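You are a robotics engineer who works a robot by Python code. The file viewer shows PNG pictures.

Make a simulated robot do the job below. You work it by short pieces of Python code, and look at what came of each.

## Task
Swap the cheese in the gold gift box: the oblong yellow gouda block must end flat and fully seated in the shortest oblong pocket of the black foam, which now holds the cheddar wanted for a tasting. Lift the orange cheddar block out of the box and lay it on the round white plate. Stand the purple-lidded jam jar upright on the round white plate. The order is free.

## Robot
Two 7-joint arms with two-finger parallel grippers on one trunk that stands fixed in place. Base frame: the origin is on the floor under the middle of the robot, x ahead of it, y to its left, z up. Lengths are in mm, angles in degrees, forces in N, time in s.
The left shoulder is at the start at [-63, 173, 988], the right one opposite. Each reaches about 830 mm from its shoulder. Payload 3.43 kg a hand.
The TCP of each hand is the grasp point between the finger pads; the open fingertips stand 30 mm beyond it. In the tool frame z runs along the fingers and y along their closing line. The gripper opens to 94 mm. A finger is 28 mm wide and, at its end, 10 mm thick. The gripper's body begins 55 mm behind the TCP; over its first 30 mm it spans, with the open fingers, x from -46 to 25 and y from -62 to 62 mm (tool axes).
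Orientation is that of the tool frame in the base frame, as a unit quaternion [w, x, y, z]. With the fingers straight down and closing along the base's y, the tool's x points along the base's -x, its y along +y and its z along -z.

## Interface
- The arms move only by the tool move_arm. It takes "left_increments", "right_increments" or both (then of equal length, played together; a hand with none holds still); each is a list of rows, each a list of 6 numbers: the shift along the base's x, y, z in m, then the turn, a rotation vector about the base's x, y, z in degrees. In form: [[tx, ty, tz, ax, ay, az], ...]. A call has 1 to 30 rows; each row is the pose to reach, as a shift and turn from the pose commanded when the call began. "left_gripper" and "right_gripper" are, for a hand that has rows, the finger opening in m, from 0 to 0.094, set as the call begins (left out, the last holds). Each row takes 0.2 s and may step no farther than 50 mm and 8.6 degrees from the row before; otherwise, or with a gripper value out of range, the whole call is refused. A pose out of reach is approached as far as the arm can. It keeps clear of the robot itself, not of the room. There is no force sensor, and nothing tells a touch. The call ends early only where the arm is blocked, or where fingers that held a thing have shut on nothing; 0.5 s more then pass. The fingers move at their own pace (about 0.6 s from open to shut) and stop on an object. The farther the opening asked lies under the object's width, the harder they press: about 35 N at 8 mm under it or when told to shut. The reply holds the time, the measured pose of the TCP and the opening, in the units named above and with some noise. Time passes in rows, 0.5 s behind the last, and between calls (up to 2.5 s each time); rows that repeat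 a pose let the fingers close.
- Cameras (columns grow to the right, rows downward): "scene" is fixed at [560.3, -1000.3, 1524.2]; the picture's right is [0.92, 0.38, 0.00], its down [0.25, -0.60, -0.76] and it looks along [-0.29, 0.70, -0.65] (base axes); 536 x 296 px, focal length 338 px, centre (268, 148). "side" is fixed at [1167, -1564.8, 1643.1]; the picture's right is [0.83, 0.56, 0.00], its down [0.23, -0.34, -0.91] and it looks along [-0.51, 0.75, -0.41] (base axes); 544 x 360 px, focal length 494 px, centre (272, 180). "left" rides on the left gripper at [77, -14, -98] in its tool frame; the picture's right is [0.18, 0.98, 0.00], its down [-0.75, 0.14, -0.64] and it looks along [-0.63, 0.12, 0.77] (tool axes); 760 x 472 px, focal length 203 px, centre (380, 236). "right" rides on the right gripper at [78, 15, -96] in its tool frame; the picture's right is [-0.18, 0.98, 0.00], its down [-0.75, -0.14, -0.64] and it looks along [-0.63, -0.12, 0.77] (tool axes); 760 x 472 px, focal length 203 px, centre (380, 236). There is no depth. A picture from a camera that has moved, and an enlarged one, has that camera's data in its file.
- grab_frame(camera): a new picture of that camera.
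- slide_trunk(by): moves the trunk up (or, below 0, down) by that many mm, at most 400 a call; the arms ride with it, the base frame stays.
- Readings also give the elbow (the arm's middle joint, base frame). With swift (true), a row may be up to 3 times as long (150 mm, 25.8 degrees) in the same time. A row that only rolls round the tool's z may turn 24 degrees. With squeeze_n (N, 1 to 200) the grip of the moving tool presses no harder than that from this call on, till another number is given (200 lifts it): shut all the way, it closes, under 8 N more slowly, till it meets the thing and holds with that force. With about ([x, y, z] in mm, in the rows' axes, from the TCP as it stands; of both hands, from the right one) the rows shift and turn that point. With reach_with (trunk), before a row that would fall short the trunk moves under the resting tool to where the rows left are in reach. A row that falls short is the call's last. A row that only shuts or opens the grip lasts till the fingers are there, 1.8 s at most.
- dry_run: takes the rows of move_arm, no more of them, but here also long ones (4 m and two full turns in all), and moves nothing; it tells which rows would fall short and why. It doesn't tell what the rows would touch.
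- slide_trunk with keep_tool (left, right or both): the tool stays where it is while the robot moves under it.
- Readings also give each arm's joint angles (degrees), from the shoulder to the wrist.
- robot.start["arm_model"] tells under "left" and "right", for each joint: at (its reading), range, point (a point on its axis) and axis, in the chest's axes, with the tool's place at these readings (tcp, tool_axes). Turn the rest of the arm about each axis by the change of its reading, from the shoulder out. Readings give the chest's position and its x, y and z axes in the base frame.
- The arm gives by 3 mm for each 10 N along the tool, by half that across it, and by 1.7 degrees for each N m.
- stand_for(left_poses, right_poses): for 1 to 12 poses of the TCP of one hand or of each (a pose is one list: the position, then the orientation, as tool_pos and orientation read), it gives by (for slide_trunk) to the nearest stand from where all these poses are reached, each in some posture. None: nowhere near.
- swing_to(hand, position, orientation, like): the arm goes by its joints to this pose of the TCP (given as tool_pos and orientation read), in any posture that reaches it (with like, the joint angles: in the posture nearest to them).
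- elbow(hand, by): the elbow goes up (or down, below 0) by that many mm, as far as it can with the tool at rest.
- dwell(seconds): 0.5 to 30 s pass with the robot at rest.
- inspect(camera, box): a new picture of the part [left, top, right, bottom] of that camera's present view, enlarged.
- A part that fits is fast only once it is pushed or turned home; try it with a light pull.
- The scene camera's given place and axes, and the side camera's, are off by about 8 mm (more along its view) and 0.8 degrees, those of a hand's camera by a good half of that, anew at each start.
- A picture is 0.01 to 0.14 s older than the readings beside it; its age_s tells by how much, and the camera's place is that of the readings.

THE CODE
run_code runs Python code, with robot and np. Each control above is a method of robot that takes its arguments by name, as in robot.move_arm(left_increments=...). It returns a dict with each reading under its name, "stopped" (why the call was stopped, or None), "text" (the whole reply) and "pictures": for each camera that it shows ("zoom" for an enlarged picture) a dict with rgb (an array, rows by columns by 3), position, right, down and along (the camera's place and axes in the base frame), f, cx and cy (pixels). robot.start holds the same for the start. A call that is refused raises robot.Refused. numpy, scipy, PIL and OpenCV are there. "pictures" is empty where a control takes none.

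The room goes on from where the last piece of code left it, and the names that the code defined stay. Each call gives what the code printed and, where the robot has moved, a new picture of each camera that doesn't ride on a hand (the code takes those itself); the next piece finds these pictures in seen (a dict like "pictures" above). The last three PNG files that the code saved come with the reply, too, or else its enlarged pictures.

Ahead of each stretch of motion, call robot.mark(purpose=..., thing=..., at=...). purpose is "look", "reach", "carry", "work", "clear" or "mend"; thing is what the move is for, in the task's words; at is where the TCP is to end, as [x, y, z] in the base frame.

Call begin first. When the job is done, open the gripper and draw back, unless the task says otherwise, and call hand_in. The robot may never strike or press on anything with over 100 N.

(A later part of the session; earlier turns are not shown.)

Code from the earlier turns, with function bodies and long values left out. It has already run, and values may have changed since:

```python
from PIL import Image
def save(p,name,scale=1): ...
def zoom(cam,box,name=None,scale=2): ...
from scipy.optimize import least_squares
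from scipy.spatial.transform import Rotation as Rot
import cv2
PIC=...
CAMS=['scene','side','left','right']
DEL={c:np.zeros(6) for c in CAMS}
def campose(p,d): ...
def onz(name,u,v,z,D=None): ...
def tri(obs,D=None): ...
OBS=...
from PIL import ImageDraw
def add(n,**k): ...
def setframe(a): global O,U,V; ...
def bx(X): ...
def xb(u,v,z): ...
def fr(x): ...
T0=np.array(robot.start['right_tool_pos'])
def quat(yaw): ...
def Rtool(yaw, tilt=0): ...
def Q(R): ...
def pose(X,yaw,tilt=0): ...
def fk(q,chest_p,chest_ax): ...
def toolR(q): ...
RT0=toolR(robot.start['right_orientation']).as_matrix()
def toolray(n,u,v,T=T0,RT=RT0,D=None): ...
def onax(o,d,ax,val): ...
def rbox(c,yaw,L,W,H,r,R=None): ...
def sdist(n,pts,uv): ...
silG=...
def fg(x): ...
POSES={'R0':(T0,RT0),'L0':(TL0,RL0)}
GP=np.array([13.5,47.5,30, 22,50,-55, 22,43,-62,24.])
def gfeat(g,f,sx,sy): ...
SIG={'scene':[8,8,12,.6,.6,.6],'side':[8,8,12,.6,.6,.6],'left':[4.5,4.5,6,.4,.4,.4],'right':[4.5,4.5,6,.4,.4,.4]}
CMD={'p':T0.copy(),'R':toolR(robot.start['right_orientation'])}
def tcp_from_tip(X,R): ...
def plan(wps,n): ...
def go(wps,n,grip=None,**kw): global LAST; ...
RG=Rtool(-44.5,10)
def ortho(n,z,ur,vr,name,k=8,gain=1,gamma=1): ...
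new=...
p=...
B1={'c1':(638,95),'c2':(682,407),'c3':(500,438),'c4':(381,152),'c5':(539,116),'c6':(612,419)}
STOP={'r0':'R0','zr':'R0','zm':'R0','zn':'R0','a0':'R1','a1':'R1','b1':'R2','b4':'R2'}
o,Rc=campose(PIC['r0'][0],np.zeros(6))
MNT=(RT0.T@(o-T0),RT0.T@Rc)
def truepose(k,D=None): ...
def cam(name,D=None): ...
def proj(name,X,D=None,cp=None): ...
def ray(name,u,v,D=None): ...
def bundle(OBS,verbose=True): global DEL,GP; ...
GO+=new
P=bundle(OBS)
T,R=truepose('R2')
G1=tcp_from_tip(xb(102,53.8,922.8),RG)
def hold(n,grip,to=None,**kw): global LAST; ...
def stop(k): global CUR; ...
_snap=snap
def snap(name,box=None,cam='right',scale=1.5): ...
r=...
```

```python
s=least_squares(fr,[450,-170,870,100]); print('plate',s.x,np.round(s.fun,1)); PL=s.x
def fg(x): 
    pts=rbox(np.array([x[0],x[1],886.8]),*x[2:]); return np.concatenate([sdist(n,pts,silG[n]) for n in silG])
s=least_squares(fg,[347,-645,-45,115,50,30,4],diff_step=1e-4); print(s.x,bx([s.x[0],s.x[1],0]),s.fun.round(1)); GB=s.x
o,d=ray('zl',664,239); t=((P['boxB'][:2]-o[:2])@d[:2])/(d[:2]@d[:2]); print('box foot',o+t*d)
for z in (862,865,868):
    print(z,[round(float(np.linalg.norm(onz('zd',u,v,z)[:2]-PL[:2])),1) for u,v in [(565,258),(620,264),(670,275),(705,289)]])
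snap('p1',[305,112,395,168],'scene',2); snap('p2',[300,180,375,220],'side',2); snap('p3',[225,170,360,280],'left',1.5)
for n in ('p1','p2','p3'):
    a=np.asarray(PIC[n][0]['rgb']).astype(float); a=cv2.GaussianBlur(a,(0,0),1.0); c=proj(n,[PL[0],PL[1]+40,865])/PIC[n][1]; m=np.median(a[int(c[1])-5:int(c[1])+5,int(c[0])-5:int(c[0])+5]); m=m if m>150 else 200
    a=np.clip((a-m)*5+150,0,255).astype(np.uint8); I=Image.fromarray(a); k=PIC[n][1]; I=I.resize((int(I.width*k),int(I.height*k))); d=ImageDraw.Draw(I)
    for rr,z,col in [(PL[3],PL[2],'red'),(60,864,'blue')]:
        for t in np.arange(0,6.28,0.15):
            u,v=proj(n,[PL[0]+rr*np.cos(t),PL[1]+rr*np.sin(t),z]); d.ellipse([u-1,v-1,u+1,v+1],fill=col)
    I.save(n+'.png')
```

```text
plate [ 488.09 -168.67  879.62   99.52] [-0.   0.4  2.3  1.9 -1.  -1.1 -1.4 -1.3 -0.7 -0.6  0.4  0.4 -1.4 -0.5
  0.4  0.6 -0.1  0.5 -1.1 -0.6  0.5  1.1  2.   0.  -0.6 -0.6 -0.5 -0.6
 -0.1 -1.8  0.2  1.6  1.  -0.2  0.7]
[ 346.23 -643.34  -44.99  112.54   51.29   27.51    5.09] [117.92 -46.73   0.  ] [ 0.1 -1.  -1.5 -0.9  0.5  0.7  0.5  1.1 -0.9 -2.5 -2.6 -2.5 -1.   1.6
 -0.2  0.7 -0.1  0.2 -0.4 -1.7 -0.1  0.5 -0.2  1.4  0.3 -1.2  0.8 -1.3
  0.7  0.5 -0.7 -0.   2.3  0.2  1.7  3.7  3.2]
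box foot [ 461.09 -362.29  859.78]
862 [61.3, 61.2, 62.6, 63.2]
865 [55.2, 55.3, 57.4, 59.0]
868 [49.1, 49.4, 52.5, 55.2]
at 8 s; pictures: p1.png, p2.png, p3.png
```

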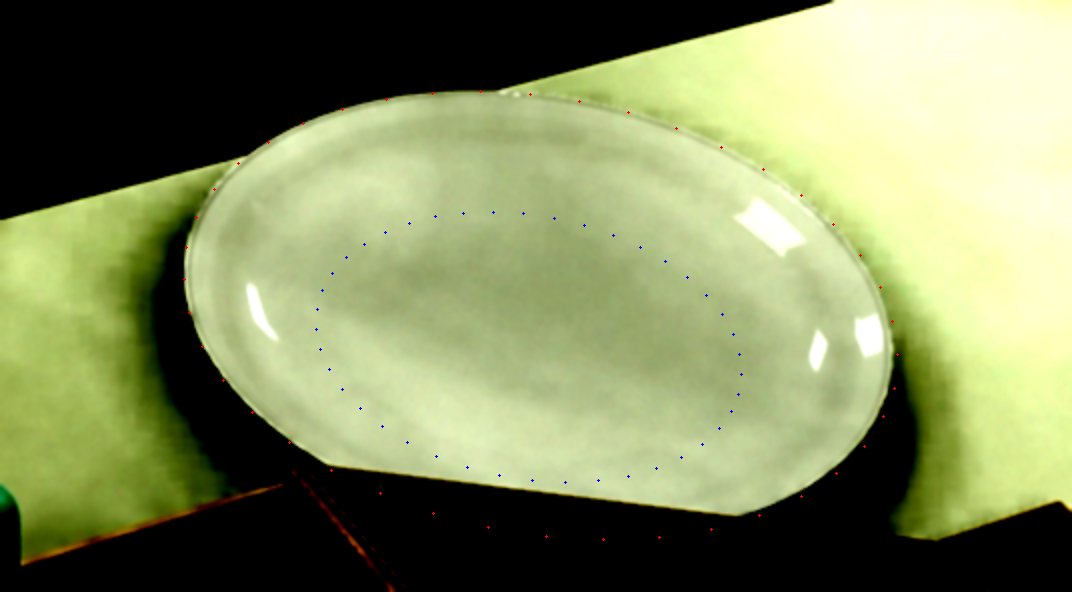

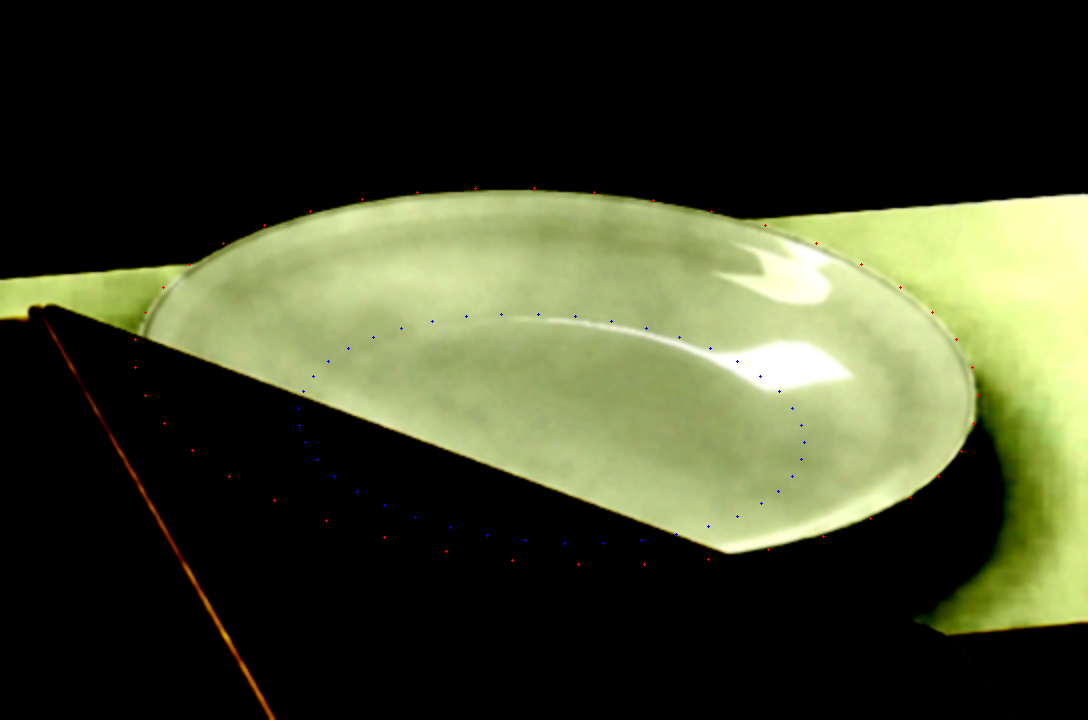

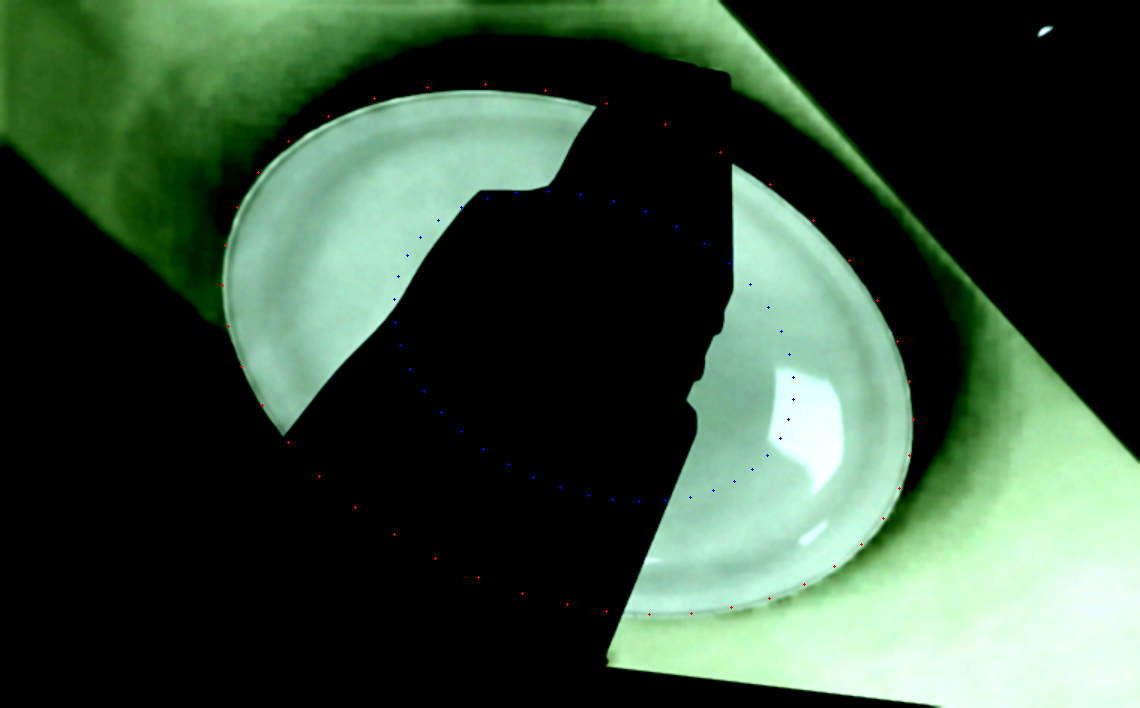

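```python
yawP=-30
Up=np.array([np.cos(np.radians(yawP)),np.sin(np.radians(yawP)),0]); Vp=np.array([-Up[1],Up[0],0])
PC=np.array([PL[0],PL[1],0])
RP=Rot.from_rotvec(np.radians(2.0)*Up)*Rtool(yawP,10)
tipP=PC+22*Vp+2.3*Up+[0,0,889.5]
print(bx(tipP))
def W(u,v,z,R,k=1): return (tcp_from_tip(xb(u,v,z),R),R,k)
wps=[W(92,75,995,RG,1.3),W(55,150,1012,Rtool(-42,10)),W(-65,325,1003,Rtool(-33,10)),(tcp_from_tip(tipP+[0,0,40],RP),RP),(tcp_from_tip(tipP,RP),RP,1.8)]
print(robot.dry_run(right_increments=plan(wps,22))['text'])
```

```text
[-116.88  413.13  889.5 ]
max step 42.6 1.9
every row is in reach
at 8 s; pictures: scene, side
```

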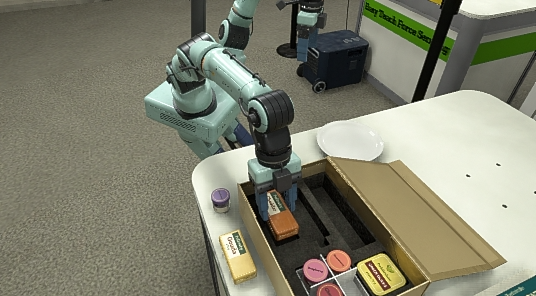

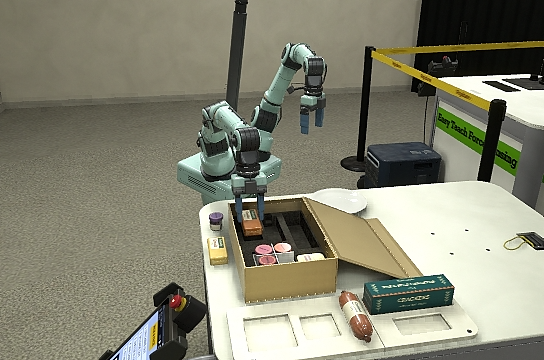

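```python
robot.mark(purpose='carry',thing='orange cheddar block',at=[float(a) for a in wps[-1][0]])
r=go(wps,22); stop('R4')
snap('d0'); snap('d2',[305,100,395,168],'scene',2); snap('d3',[300,168,375,220],'side',2)
```

```text
max step 42.6 1.9
stopped None | t 12.1 pos [496.2, -149.5, 920.5] err [ 0.1 -0.4  1.5] rot err [ 0.06 -0.05  0.16] gap 50.7 q [-3.5, 35.6, 14.2, 72.3, -38.9, 64.2, 55.9] chest [-92.8, -0.0, 992.1]
at 12 s; pictures: scene, side, d0.png, d2.png, d3.png
```

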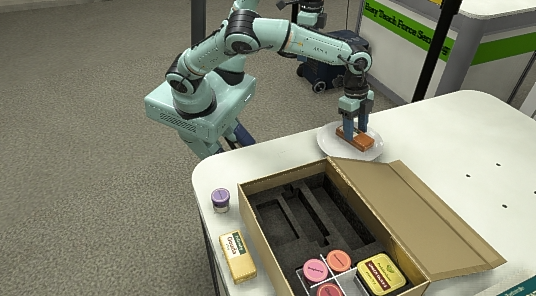

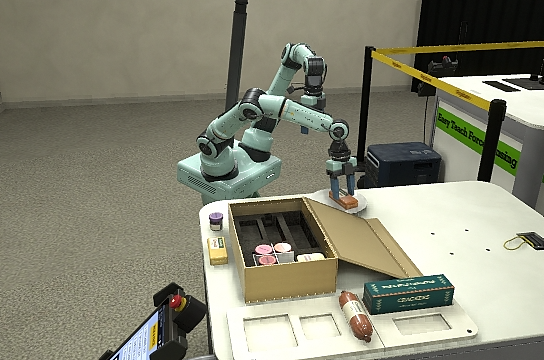

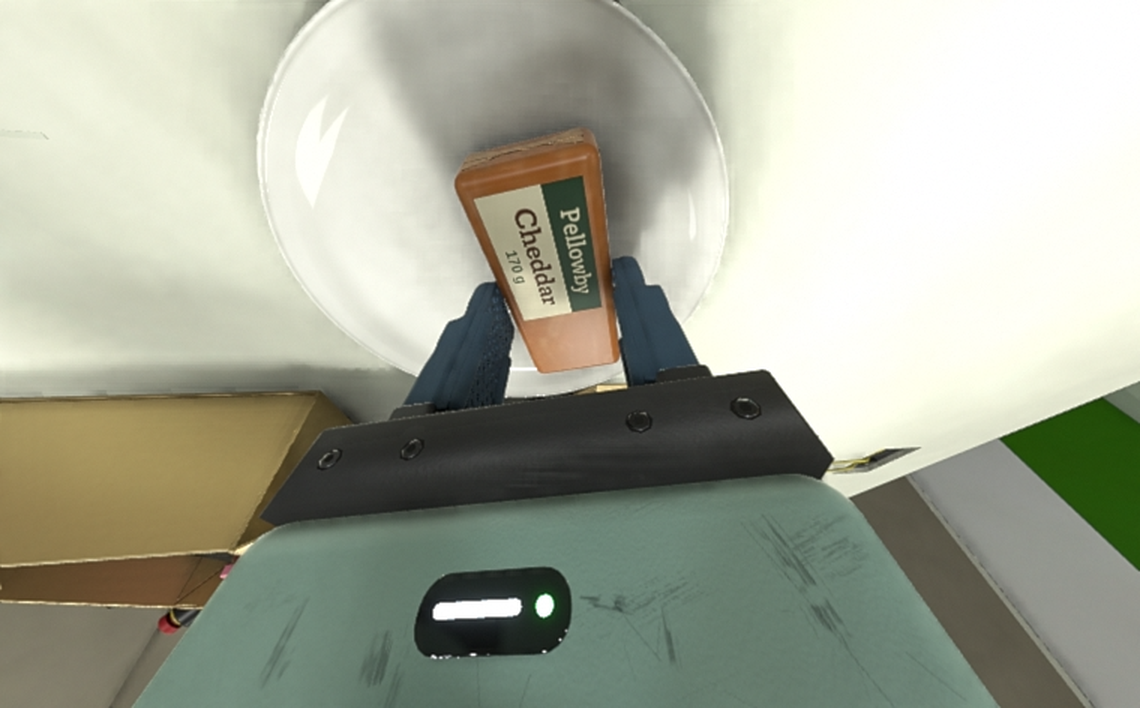

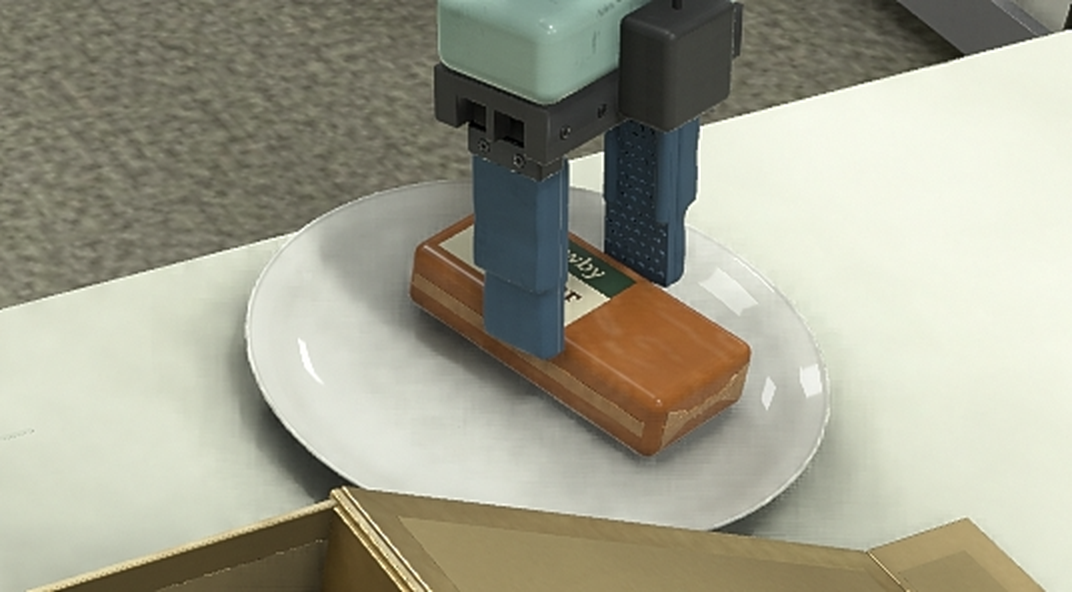

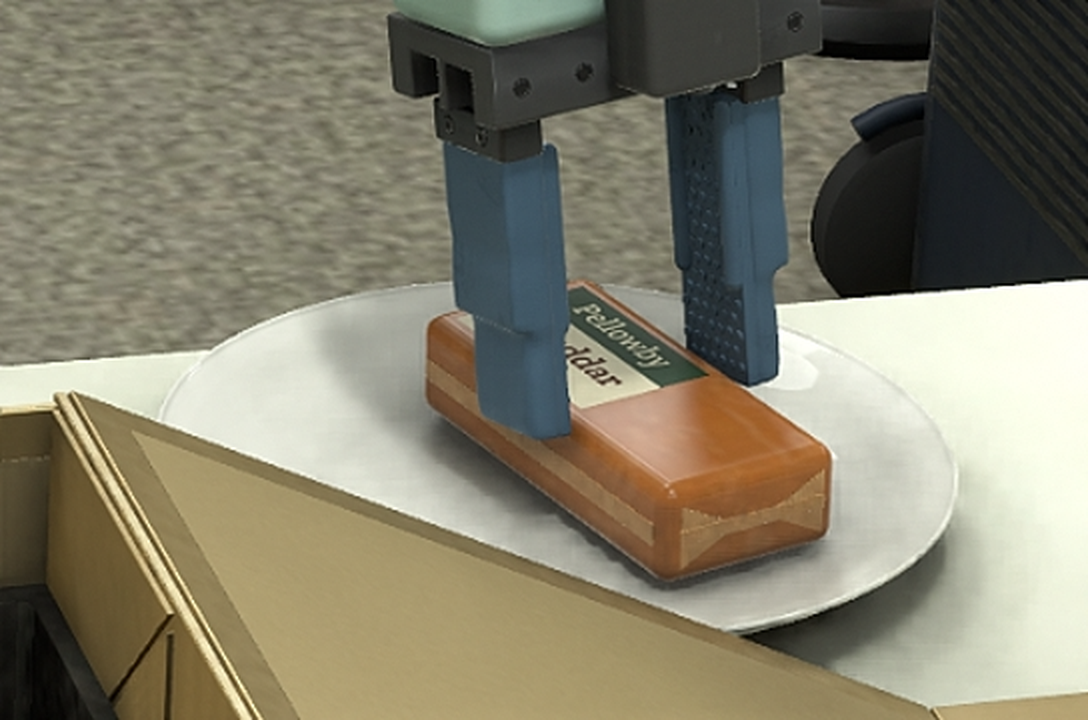

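```python
RG2=Rtool(-44.8,10)
robot.mark(purpose='clear',thing='orange cheddar block',at=[float(a) for a in CMD['p']+[0,0,1.5]])
r=hold(2,63,to=CMD['p']+[0,0,1.5])
wps=[(CMD['p']+[0,0,35],RP,1.3),W(-75,340,985,Rtool(-33,10)),W(30,130,1002,Rtool(-40,10)),W(105,-50,978,RG2)]
if r['right_finger_gap']>58:
    robot.mark(purpose='reach',thing='yellow gouda block',at=[float(a) for a in W(120,-50,882,RG2)[0]])
    r=go(wps,20); stop('R5')
snap('e0'); snap('e1',[280,50,540,230]); snap('e3',[195,170,275,270],'side',2)
for pn in ('e1',):
  print([(n,proj(pn,P[n]).round(0).tolist()) for n in ['g1','g2','g3','g4','g5','g6','kFL','kNR','kNL','boxA']])
```

```text
stopped None t 12.7 err [ 0.  -0.5 -0.2] gap 62.2
max step 46.8 1.6
stopped None | t 17.1 pos [330.9, -634.7, 1007.0] err [-0.1 -1.8 -0.5] rot err [0.39 0.06 0.39] gap 62.2 q [44.7, 31.0, 2.7, 35.7, -9.1, 83.2, -2.1] chest [-92.8, -0.0, 992.1]
[('g1', [490.0, 171.0]), ('g2', [519.0, 417.0]), ('g3', [382.0, 442.0]), ('g4', [320.0, 203.0]), ('g5', [425.0, 182.0]), ('g6', [468.0, 426.0]), ('kFL', [820.0, -71.0]), ('kNR', [969.0, 510.0]), ('kNL', [750.0, 547.0]), ('boxA', [753.0, -617.0])]
at 17 s; pictures: scene, side, e0.png, e1.png, e3.png
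```

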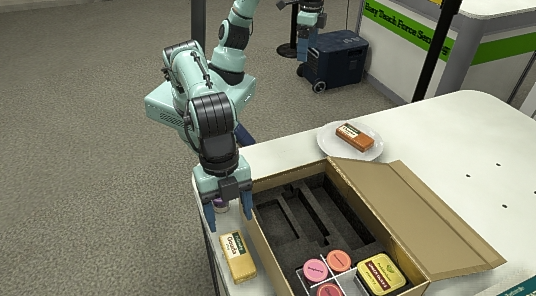

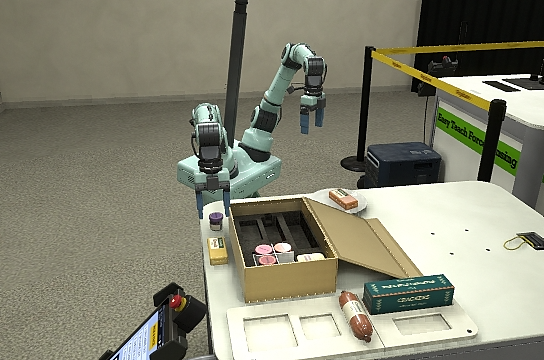

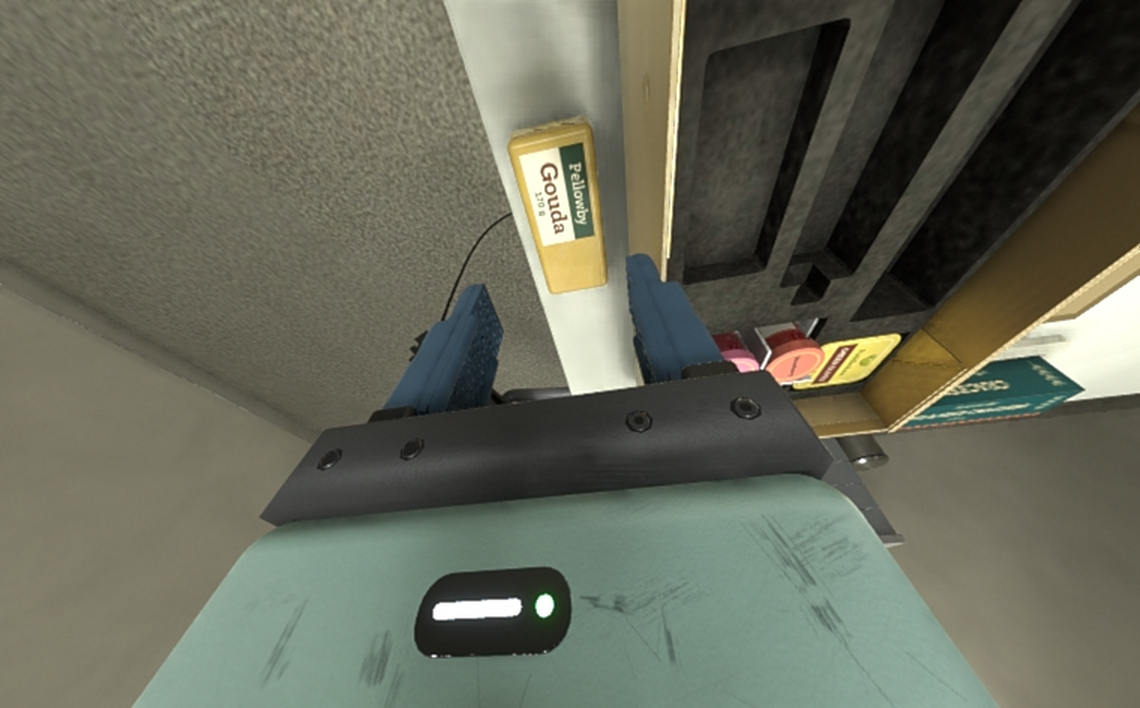

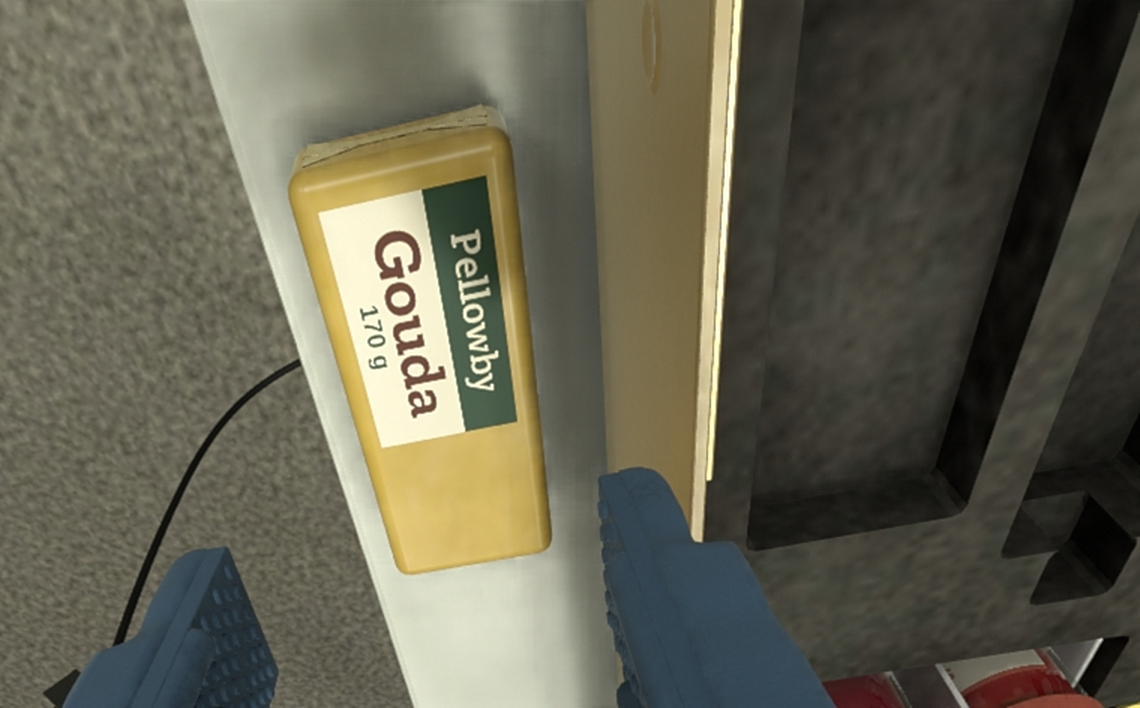

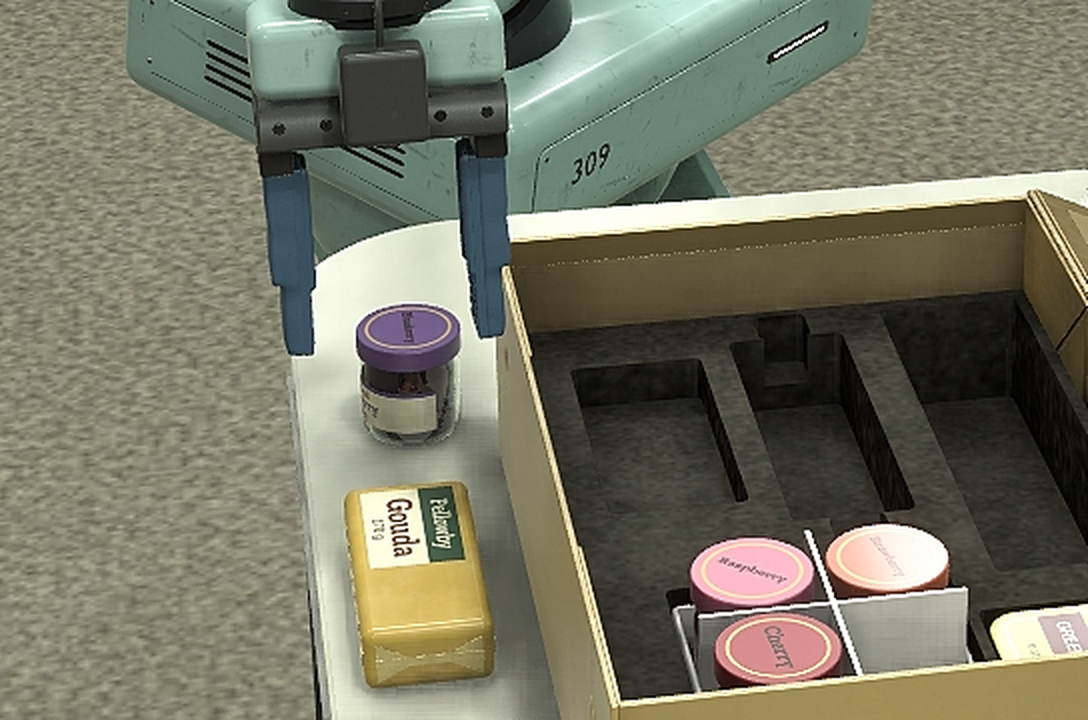

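```python
E1={'g1':(486,176),'g2':(517,421),'g3':(382,448),'g4':(318,212),'g5':(422,190),'g6':(466,431),'kNR':(966,513),'kNL':(747,552)}
for n in E1: add(n,e1=E1[n])
GO+=[('R5','e3','s1',-1,-1,(279,129)),('R5','e3','s2',-1,-1,(326,125)),('R5','e3','s2',-1,1,(441,115)),('R5','e3','s1',-1,1,(487,111)),
('R3','c3','s1',-1,-1,(355,82)),('R3','c3','s2',-1,-1,(431,75)),('R3','c3','s2',-1,1,(615,61)),('R3','c3','s1',-1,1,(690,55)),('R3','c2','s1',-1,-1,(415,175)),('R3','c2','s2',-1,-1,(479,155)),('R3','c2','s1',-1,1,(691,89)),
('R4','d3','s1',-1,-1,(521,87)),('R4','d3','s2',-1,-1,(585,72)),('R4','d3','s1',-1,1,(795,21)),('R4','d2','s1',-1,-1,(566,132)),('R4','d2','s2',-1,-1,(602,110))]
P=bundle(OBS)
T,R=truepose('R5'); print('tip',bx(T+R@[0,0,30]),(Rot.from_matrix(R)*RG2.inv()).as_rotvec(degrees=True))
for uv in [(716,0),(706,220),(697,420),(692,520)]: print('wall outer top',bx(onz('e1',*uv,964.5)))
for uv in [(586,0),(596,220),(606,440)]: print('wall foot',bx(onz('e1',*uv,859.5)))
silG['e1']=[(289,190),(298,152),(312,144),(400,122),(485,104),(503,115),(513,150),(525,270),(540,430),(551,535),(540,553),(470,565),(408,574),(395,560),(360,440),(320,305)]
zg_=np.mean([P['g%d'%i][2] for i in range(1,7)])
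def fg(x): 
    pts=rbox(np.array([x[0],x[1],zg_]),*x[2:]); return np.concatenate([sdist(n,pts,silG[n]) for n in silG])
s=least_squares(fg,[347,-645,-45,115,50,30,4],diff_step=1e-4); print(zg_,s.x,bx([s.x[0],s.x[1],0]),s.fun.round(1)); GB=s.x
snap('e2',[400,0,620,210]); 
ortho('e2',919.7,(25,170),(10,95),'o1.png',gamma=0.6);
snap('e4',[245,192,310,250],'scene',2); ortho('e4',919.7,(25,170),(10,95),'o2.png',gamma=0.6);
ortho('e1',zg_,(45,190),(-90,5),'o3.png');
```

```text
scene [ 1.99 -8.97  8.21 -0.55  0.27 -0.16]
side [ 2.16 -5.65  3.09  0.16 -0.06 -0.15]
left [-2.09 -2.88 -1.76  0.21 -0.36 -0.  ]
right [ 4.95  6.66  5.94  0.35 -0.19  0.42]
R0 [-0.17 -0.34 -0.14 -0.05 -0.06  0.08]
L0 [ 0.37  0.29  0.29 -0.   -0.05  0.08]
R1 [ 0.59 -0.34 -0.47  0.03 -0.02 -0.11]
R2 [ 0.1  -0.25 -0.22  0.06  0.04  0.05]
R3 [-0.47  0.03  0.4  -0.04 -0.05 -0.02]
R4 [-0.45 -0.13 -0.17  0.02 -0.06 -0.01]
R5 [ 0.07  1.31  0.29 -0.03  0.1  -0.14]
GP [ 13.62  47.99  29.99  23.51  47.4  -55.35  24.26  39.39 -64.15  21.62] rms 0.6359504985801906
jar [-31.2 -35.8 907.4] 3.2
boxA [ -0.3  -0.  964. ] 1.4
boxB [  3.1 232.  963. ] 2.2
boxC [351.8 233.1 965. ] 1.8
g1 [ 70.1 -27.3 886.3] 1.9
g2 [127.7 -28.  886.2] 1.5
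g3 [127.4 -66.1 886.1] 1.0
g4 [ 69.2 -65.3 886.3] 3.0
g5 [ 69.7 -41.7 886.5] 1.3
g6 [127.5 -42.2 886.3] 1.0
c1 [ 51.1  72.8 927.5] 0.8
c2 [108.7  72.7 927.7] 1.8
c3 [109.   34.9 927.6] 1.3
c4 [ 50.8  34.8 927.8] 1.5
c5 [ 50.9  58.6 927.6] 1.1
c6 [108.9  58.5 927.7] 0.5
straw [245.7 118.  942.8] 1.5
rasp [245.1  67.3 942.2] 0.9
pl [226.1 164.7 919.2] 4.6
pmr [176.  144.3 918.9] 1.8
pml [176.5  95.4 919.4] 2.4
kNR [158.6  81.5 919.7] 1.7
kNL [158.8  26.6 919.5] 0.5
kFL [ 40.8  26.6 919. ] 1.6
pmFL [ 29.6  95.9 919.2] 2.3
ntch [177.3 110.8 919.4] 0.3
tip [105.09 -50.26 977.72] [0.36 0.16 0.24]
wall outer top [ 37.22   0.48 964.5 ]
wall outer top [ 60.83   0.43 964.5 ]
wall outer top [ 91.34   0.38 964.5 ]
wall outer top [111.68   0.25 964.5 ]
wall foot [ 49.37  -0.32 859.5 ]
wall foot [ 92.19  -0.46 859.5 ]
wall foot [154.3   -0.67 859.5 ]
886.2866228168004 [ 346.56 -643.75  -45.08  113.57   51.27   27.76    5.6 ] [118.45 -46.8    0.  ] [-0.5 -1.  -1.4 -0.7  0.7  0.9  0.7  0.7 -1.  -2.2 -2.3 -2.2 -0.8  1.2
 -0.1  0.9  0.3  1.   0.3 -1.6 -0.6  0.9 -0.1  1.7  0.8 -0.4  0.5 -1.4
 -0.3 -0.3 -1.1  0.3  2.7  0.7  1.8  4.   3.6 -1.4  1.  -0.5  0.8 -0.
  1.  -0.2 -0.5 -1.9 -1.3  0.3 -0.  -0.4 -1.2 -1.1 -0.4]
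at 17 s; pictures: e4.png, o2.png, o3.png
```

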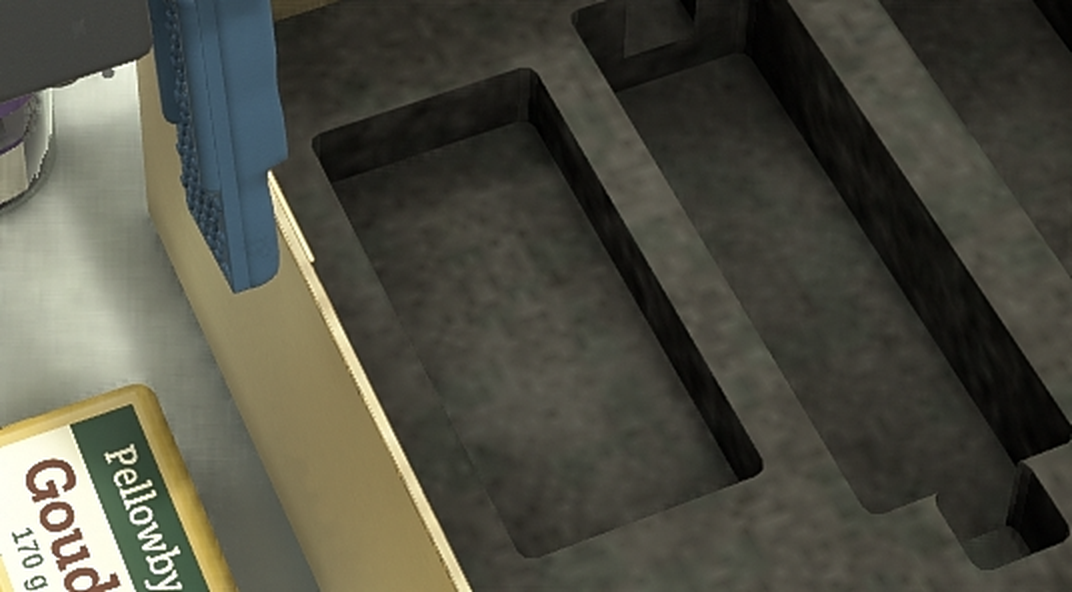

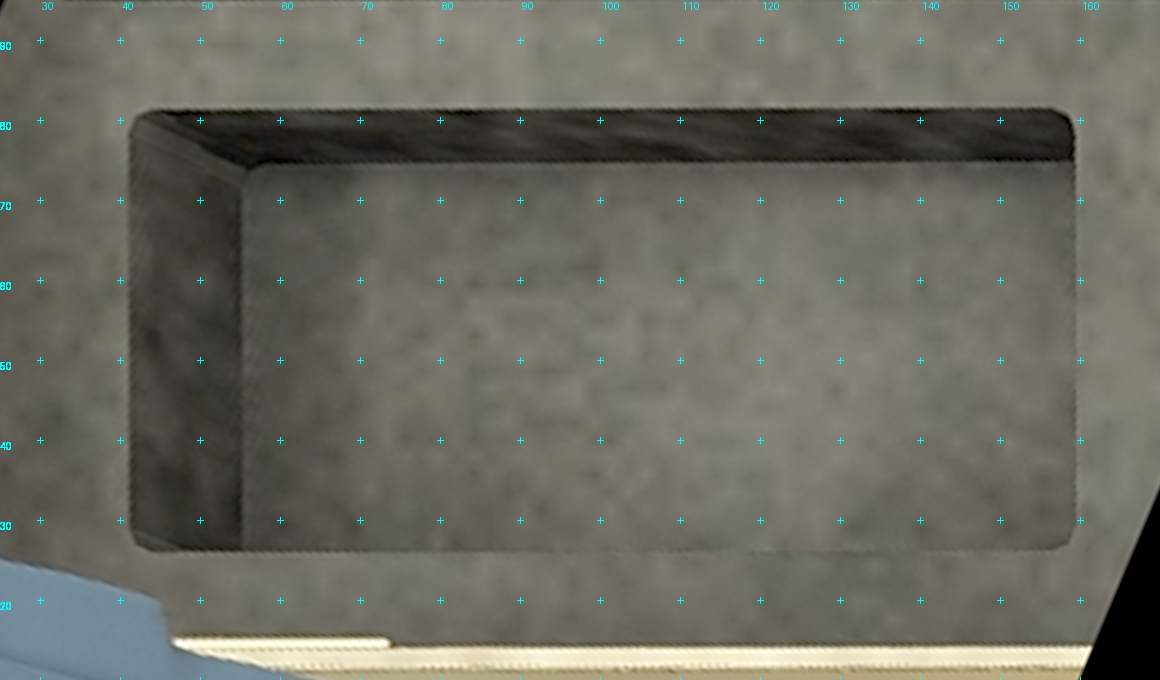

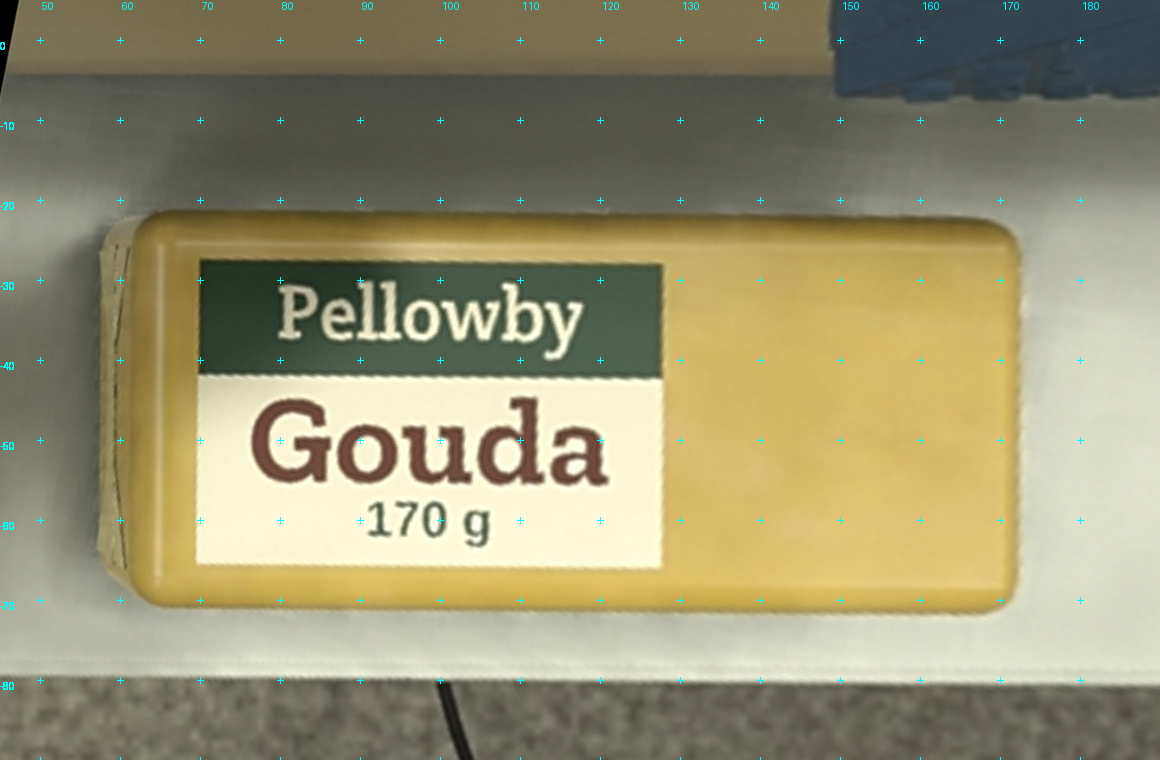

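```python
RG2=Rtool(-44.9,10)
wps=[W(116,-49.7,915,RG2),W(120.7,-49.7,881.6,RG2,1.5)]
robot.mark(purpose='reach',thing='yellow gouda block',at=[float(a) for a in wps[-1][0]])
r=go(wps,11); stop('R6')
snap('f1',[235,70,505,270]); snap('f2',[200,200,280,296],'scene',2); snap('f3',[195,200,255,270],'side',2)
print([(n,proj('f1',P[n]).round(0).tolist()) for n in ['g1','g2','g3','g4','g5','g6']])
```

```text
max step 14.8 0.0
stopped None | t 19.5 pos [340.4, -643.6, 911.4] err [-2.   0.1  0.3] rot err [-0.13 -0.13 -0.2 ] gap 62.2 q [47.7, 34.9, 5.9, 46.6, -11.7, 68.2, 0.3] chest [-92.7, -0.0, 992.3]
[('g1', [669.0, 175.0]), ('g2', [703.0, 480.0]), ('g3', [519.0, 511.0]), ('g4', [410.0, 228.0]), ('g5', [568.0, 196.0]), ('g6', [633.0, 492.0])]
at 20 s; pictures: scene, side, f1.png, f2.png, f3.png
```

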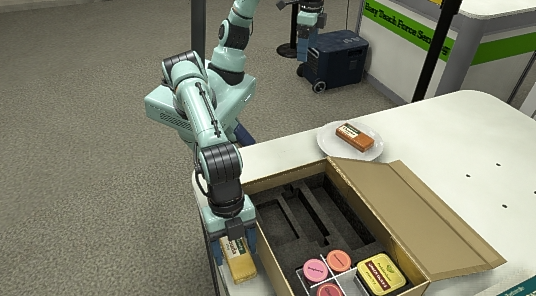

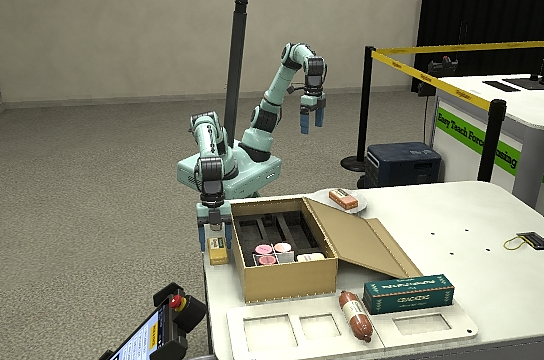

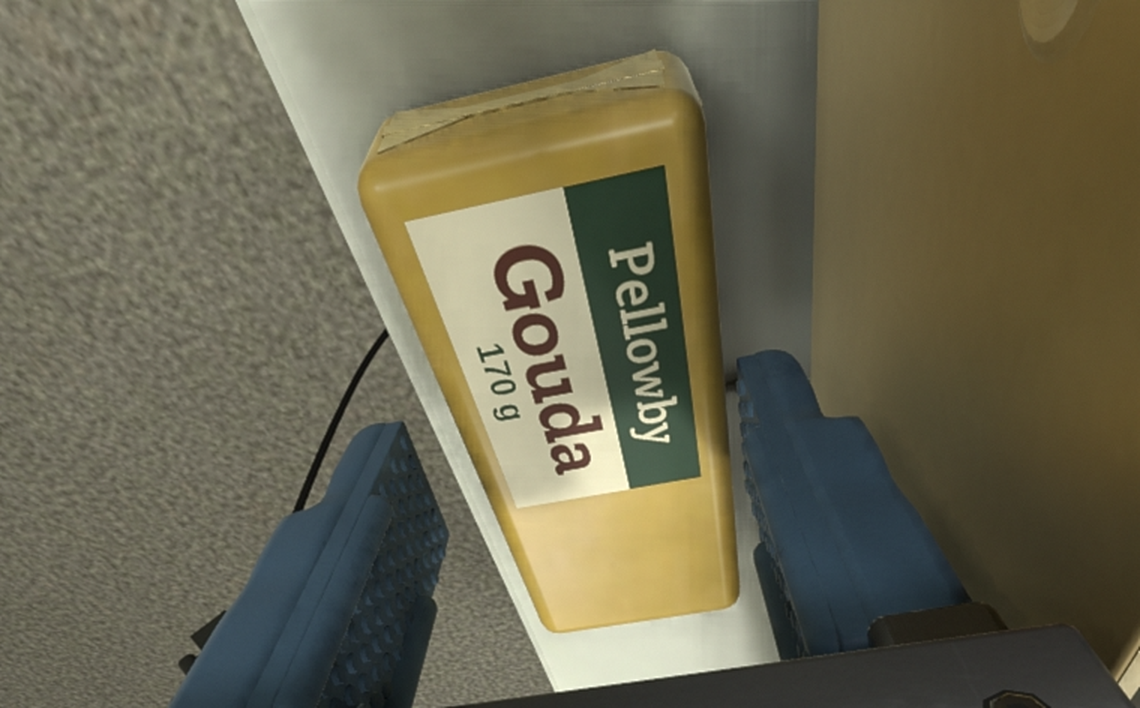

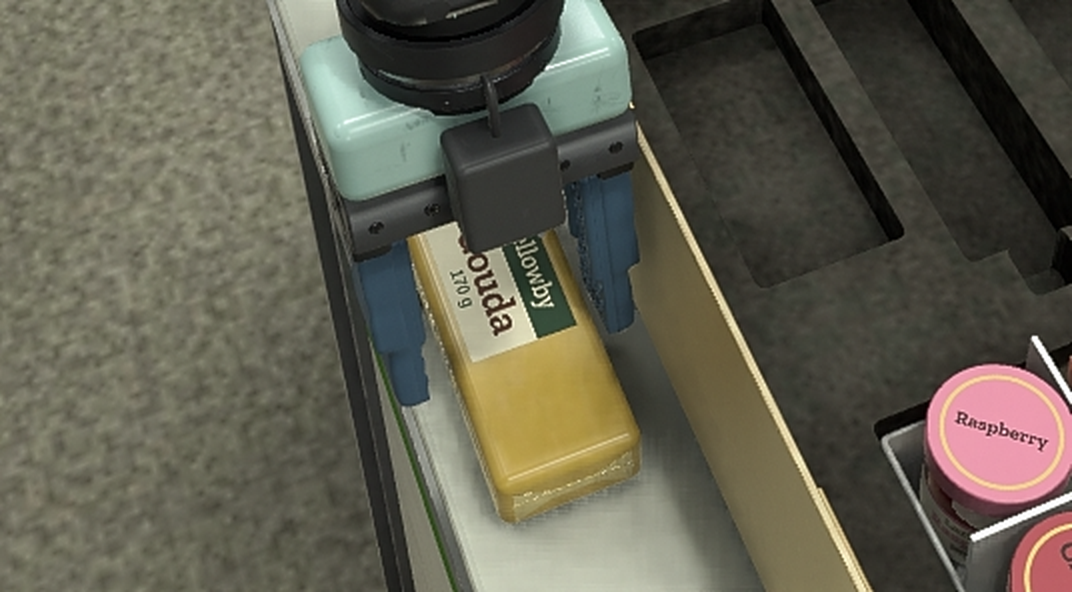

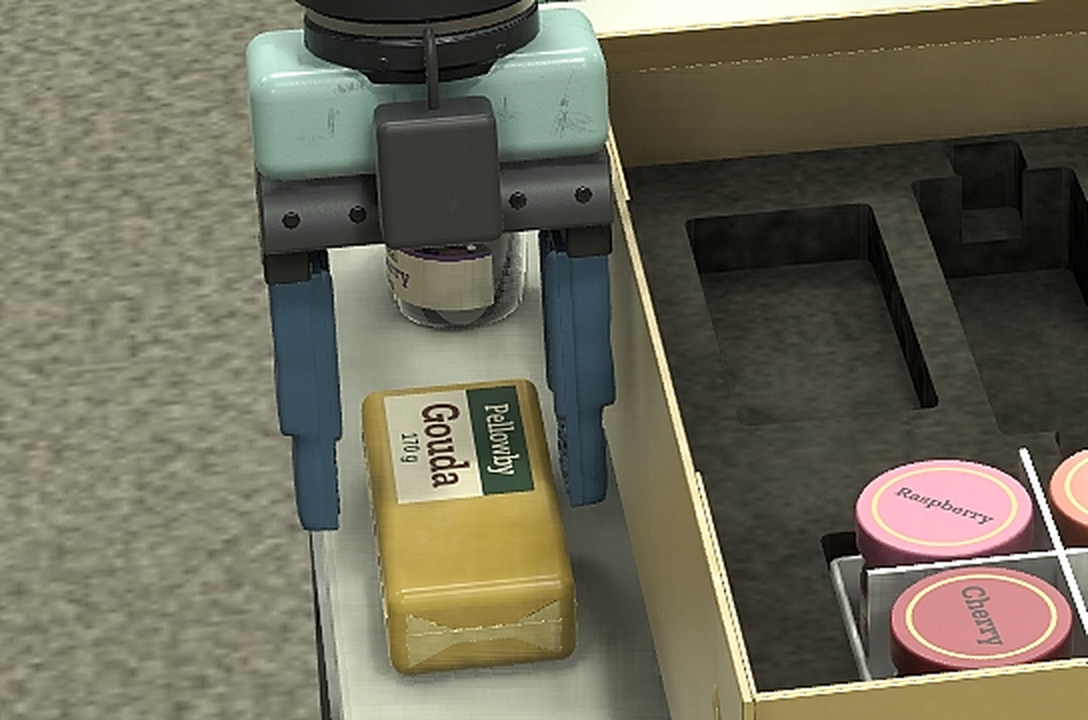

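```python
print('pocket corners now',bx(onz('f3',939,407,919.5)),bx(onz('f3',684,220,919.5)))
robot.mark(purpose='reach',thing='yellow gouda block',at=[float(a) for a in CMD['p']])
r=hold(4,0,squeeze_n=28)
if 47<r['right_finger_gap']<53:
    wps=[W(112,-52,935,RG2,1.2),W(98,-48,992,RG2),W(94,0,1006,RG),W(97,51,995,RG),W(102,53.8,968,RG,1.3),W(102,53.8,948,RG,1.5)]
    robot.mark(purpose='carry',thing='yellow gouda block',at=[float(a) for a in W(102,53.8,923,RG)[0]])
    r=go(wps,20); stop('R7')
snap('g1',[235,70,505,270]); snap('g2',[245,180,310,250],'scene',2); snap('g3',[228,200,276,246],'side',2)
```

```text
pocket corners now [159.08  81.21 919.5 ] [ 41.49  26.17 919.5 ]
stopped None t 21.1 err [-1.9  0.  -0.1] gap 50.6
max step 27.7 0.2
stopped None | t 25.4 pos [401.4, -557.7, 978.6] err [-0.2 -0.9  1.1] rot err [-0.06 -0.14  0.03] gap 50.6 q [33.5, 30.2, 4.0, 46.5, -16.5, 75.3, 11.8] chest [-92.6, -0.1, 992.3]
at 25 s; pictures: scene, side, g1.png, g2.png, g3.png
```

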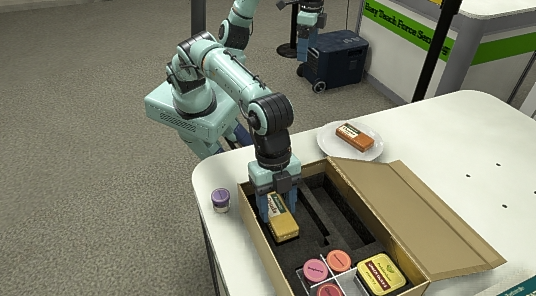

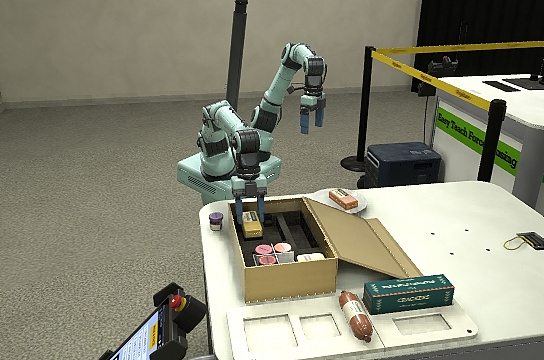

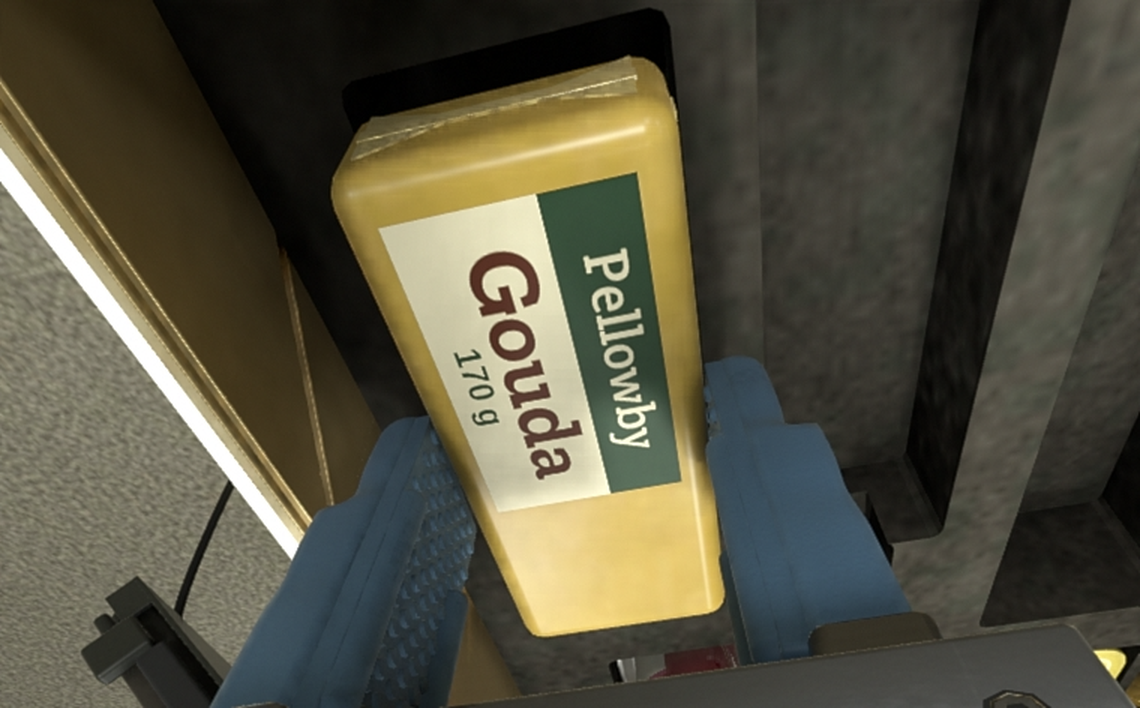

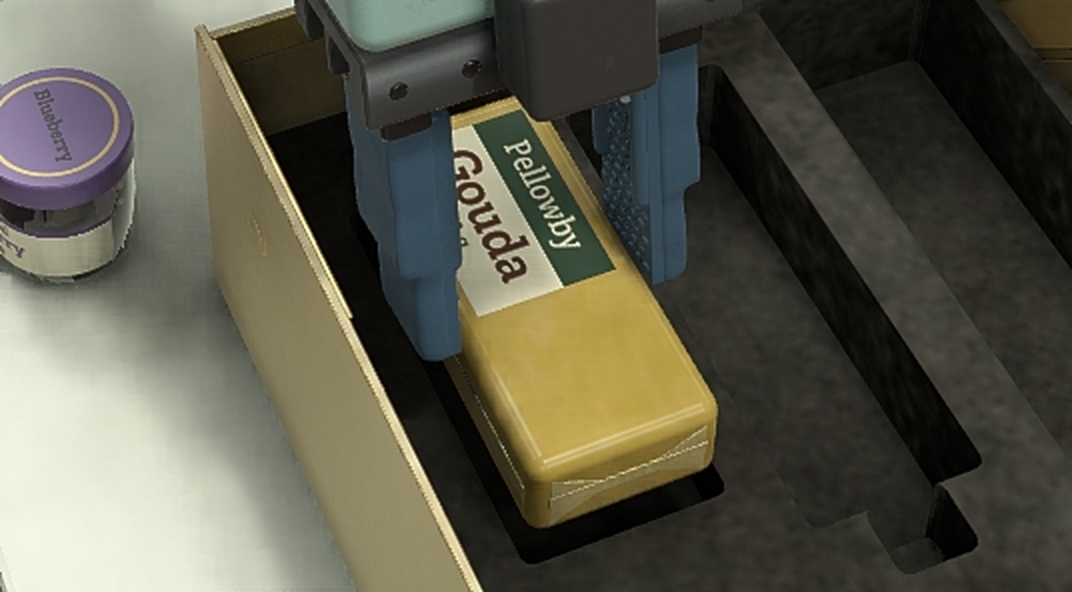

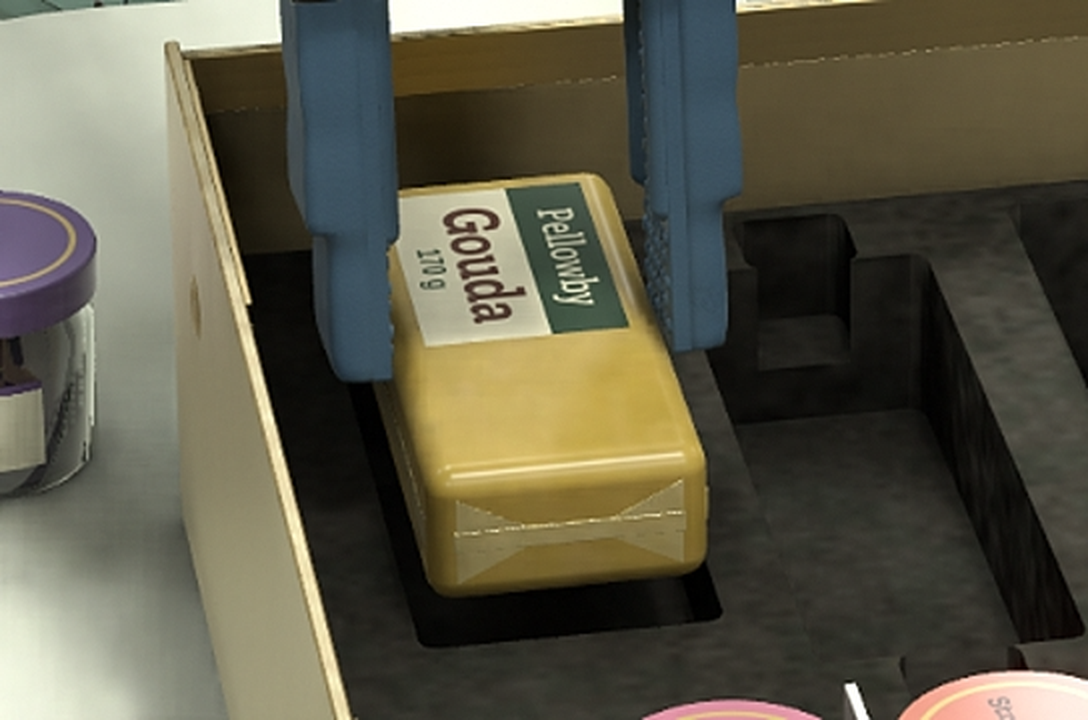

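```python
GH={'1':{'g1':(637,172),'g2':(520,109),'g3':(580,182)},'2':{'g1':(681,482),'g2':(616,269),'g3':(629,327)},'3':{'g1':(498,513),'g2':(479,317),'g3':(426,346)},'5':{'g1':(537,194),'g2':(471,125),'g3':(505,188)},'6':{'g1':(610,493),'g2':(564,287),'g3':(553,334)}}
for k,o in GH.items():
    X=tri(o); print(k,bx(X),(bx(X)-bx(P['c'+k])).round(2), (bx(tri({n:o[n] for n in ('g2','g3')}))-bx(P['c'+k])).round(2))
print(bx(onz('g1',400,67,919.4)),bx(onz('g1',600,19,919.4)),bx(onz('g1',346,110,919.4)),bx(onz('g1',672,55,919.4)))
print(bx(onz('g1',378,229,953.3)),bx(onz('g1',637,172,953.3)))
```

```text
1 [ 51.79  72.29 953.66] [ 0.71 -0.55 26.16] [-0.2  -0.13 25.42]
2 [109.92  72.34 953.87] [ 1.24 -0.4  26.21] [ 0.81  0.   25.82]
3 [110.04  34.58 953.89] [ 1.04 -0.33 26.26] [ 0.96  0.08 26.05]
5 [ 51.81  57.95 953.76] [ 0.9  -0.62 26.19] [ 0.46 -0.32 25.8 ]
6 [109.8   58.04 953.77] [ 0.94 -0.47 26.06] [ 0.6  -0.04 25.71]
[ 40.76  36.47 919.4 ] [ 40.96  70.   919.4 ] [ 44.72  25.07 919.4 ] [ 47.93  80.74 919.4 ]
[ 51.93  33.59 953.3 ] [ 51.96  71.97 953.3 ]
at 25 s; pictures: none, as the robot has not moved
```

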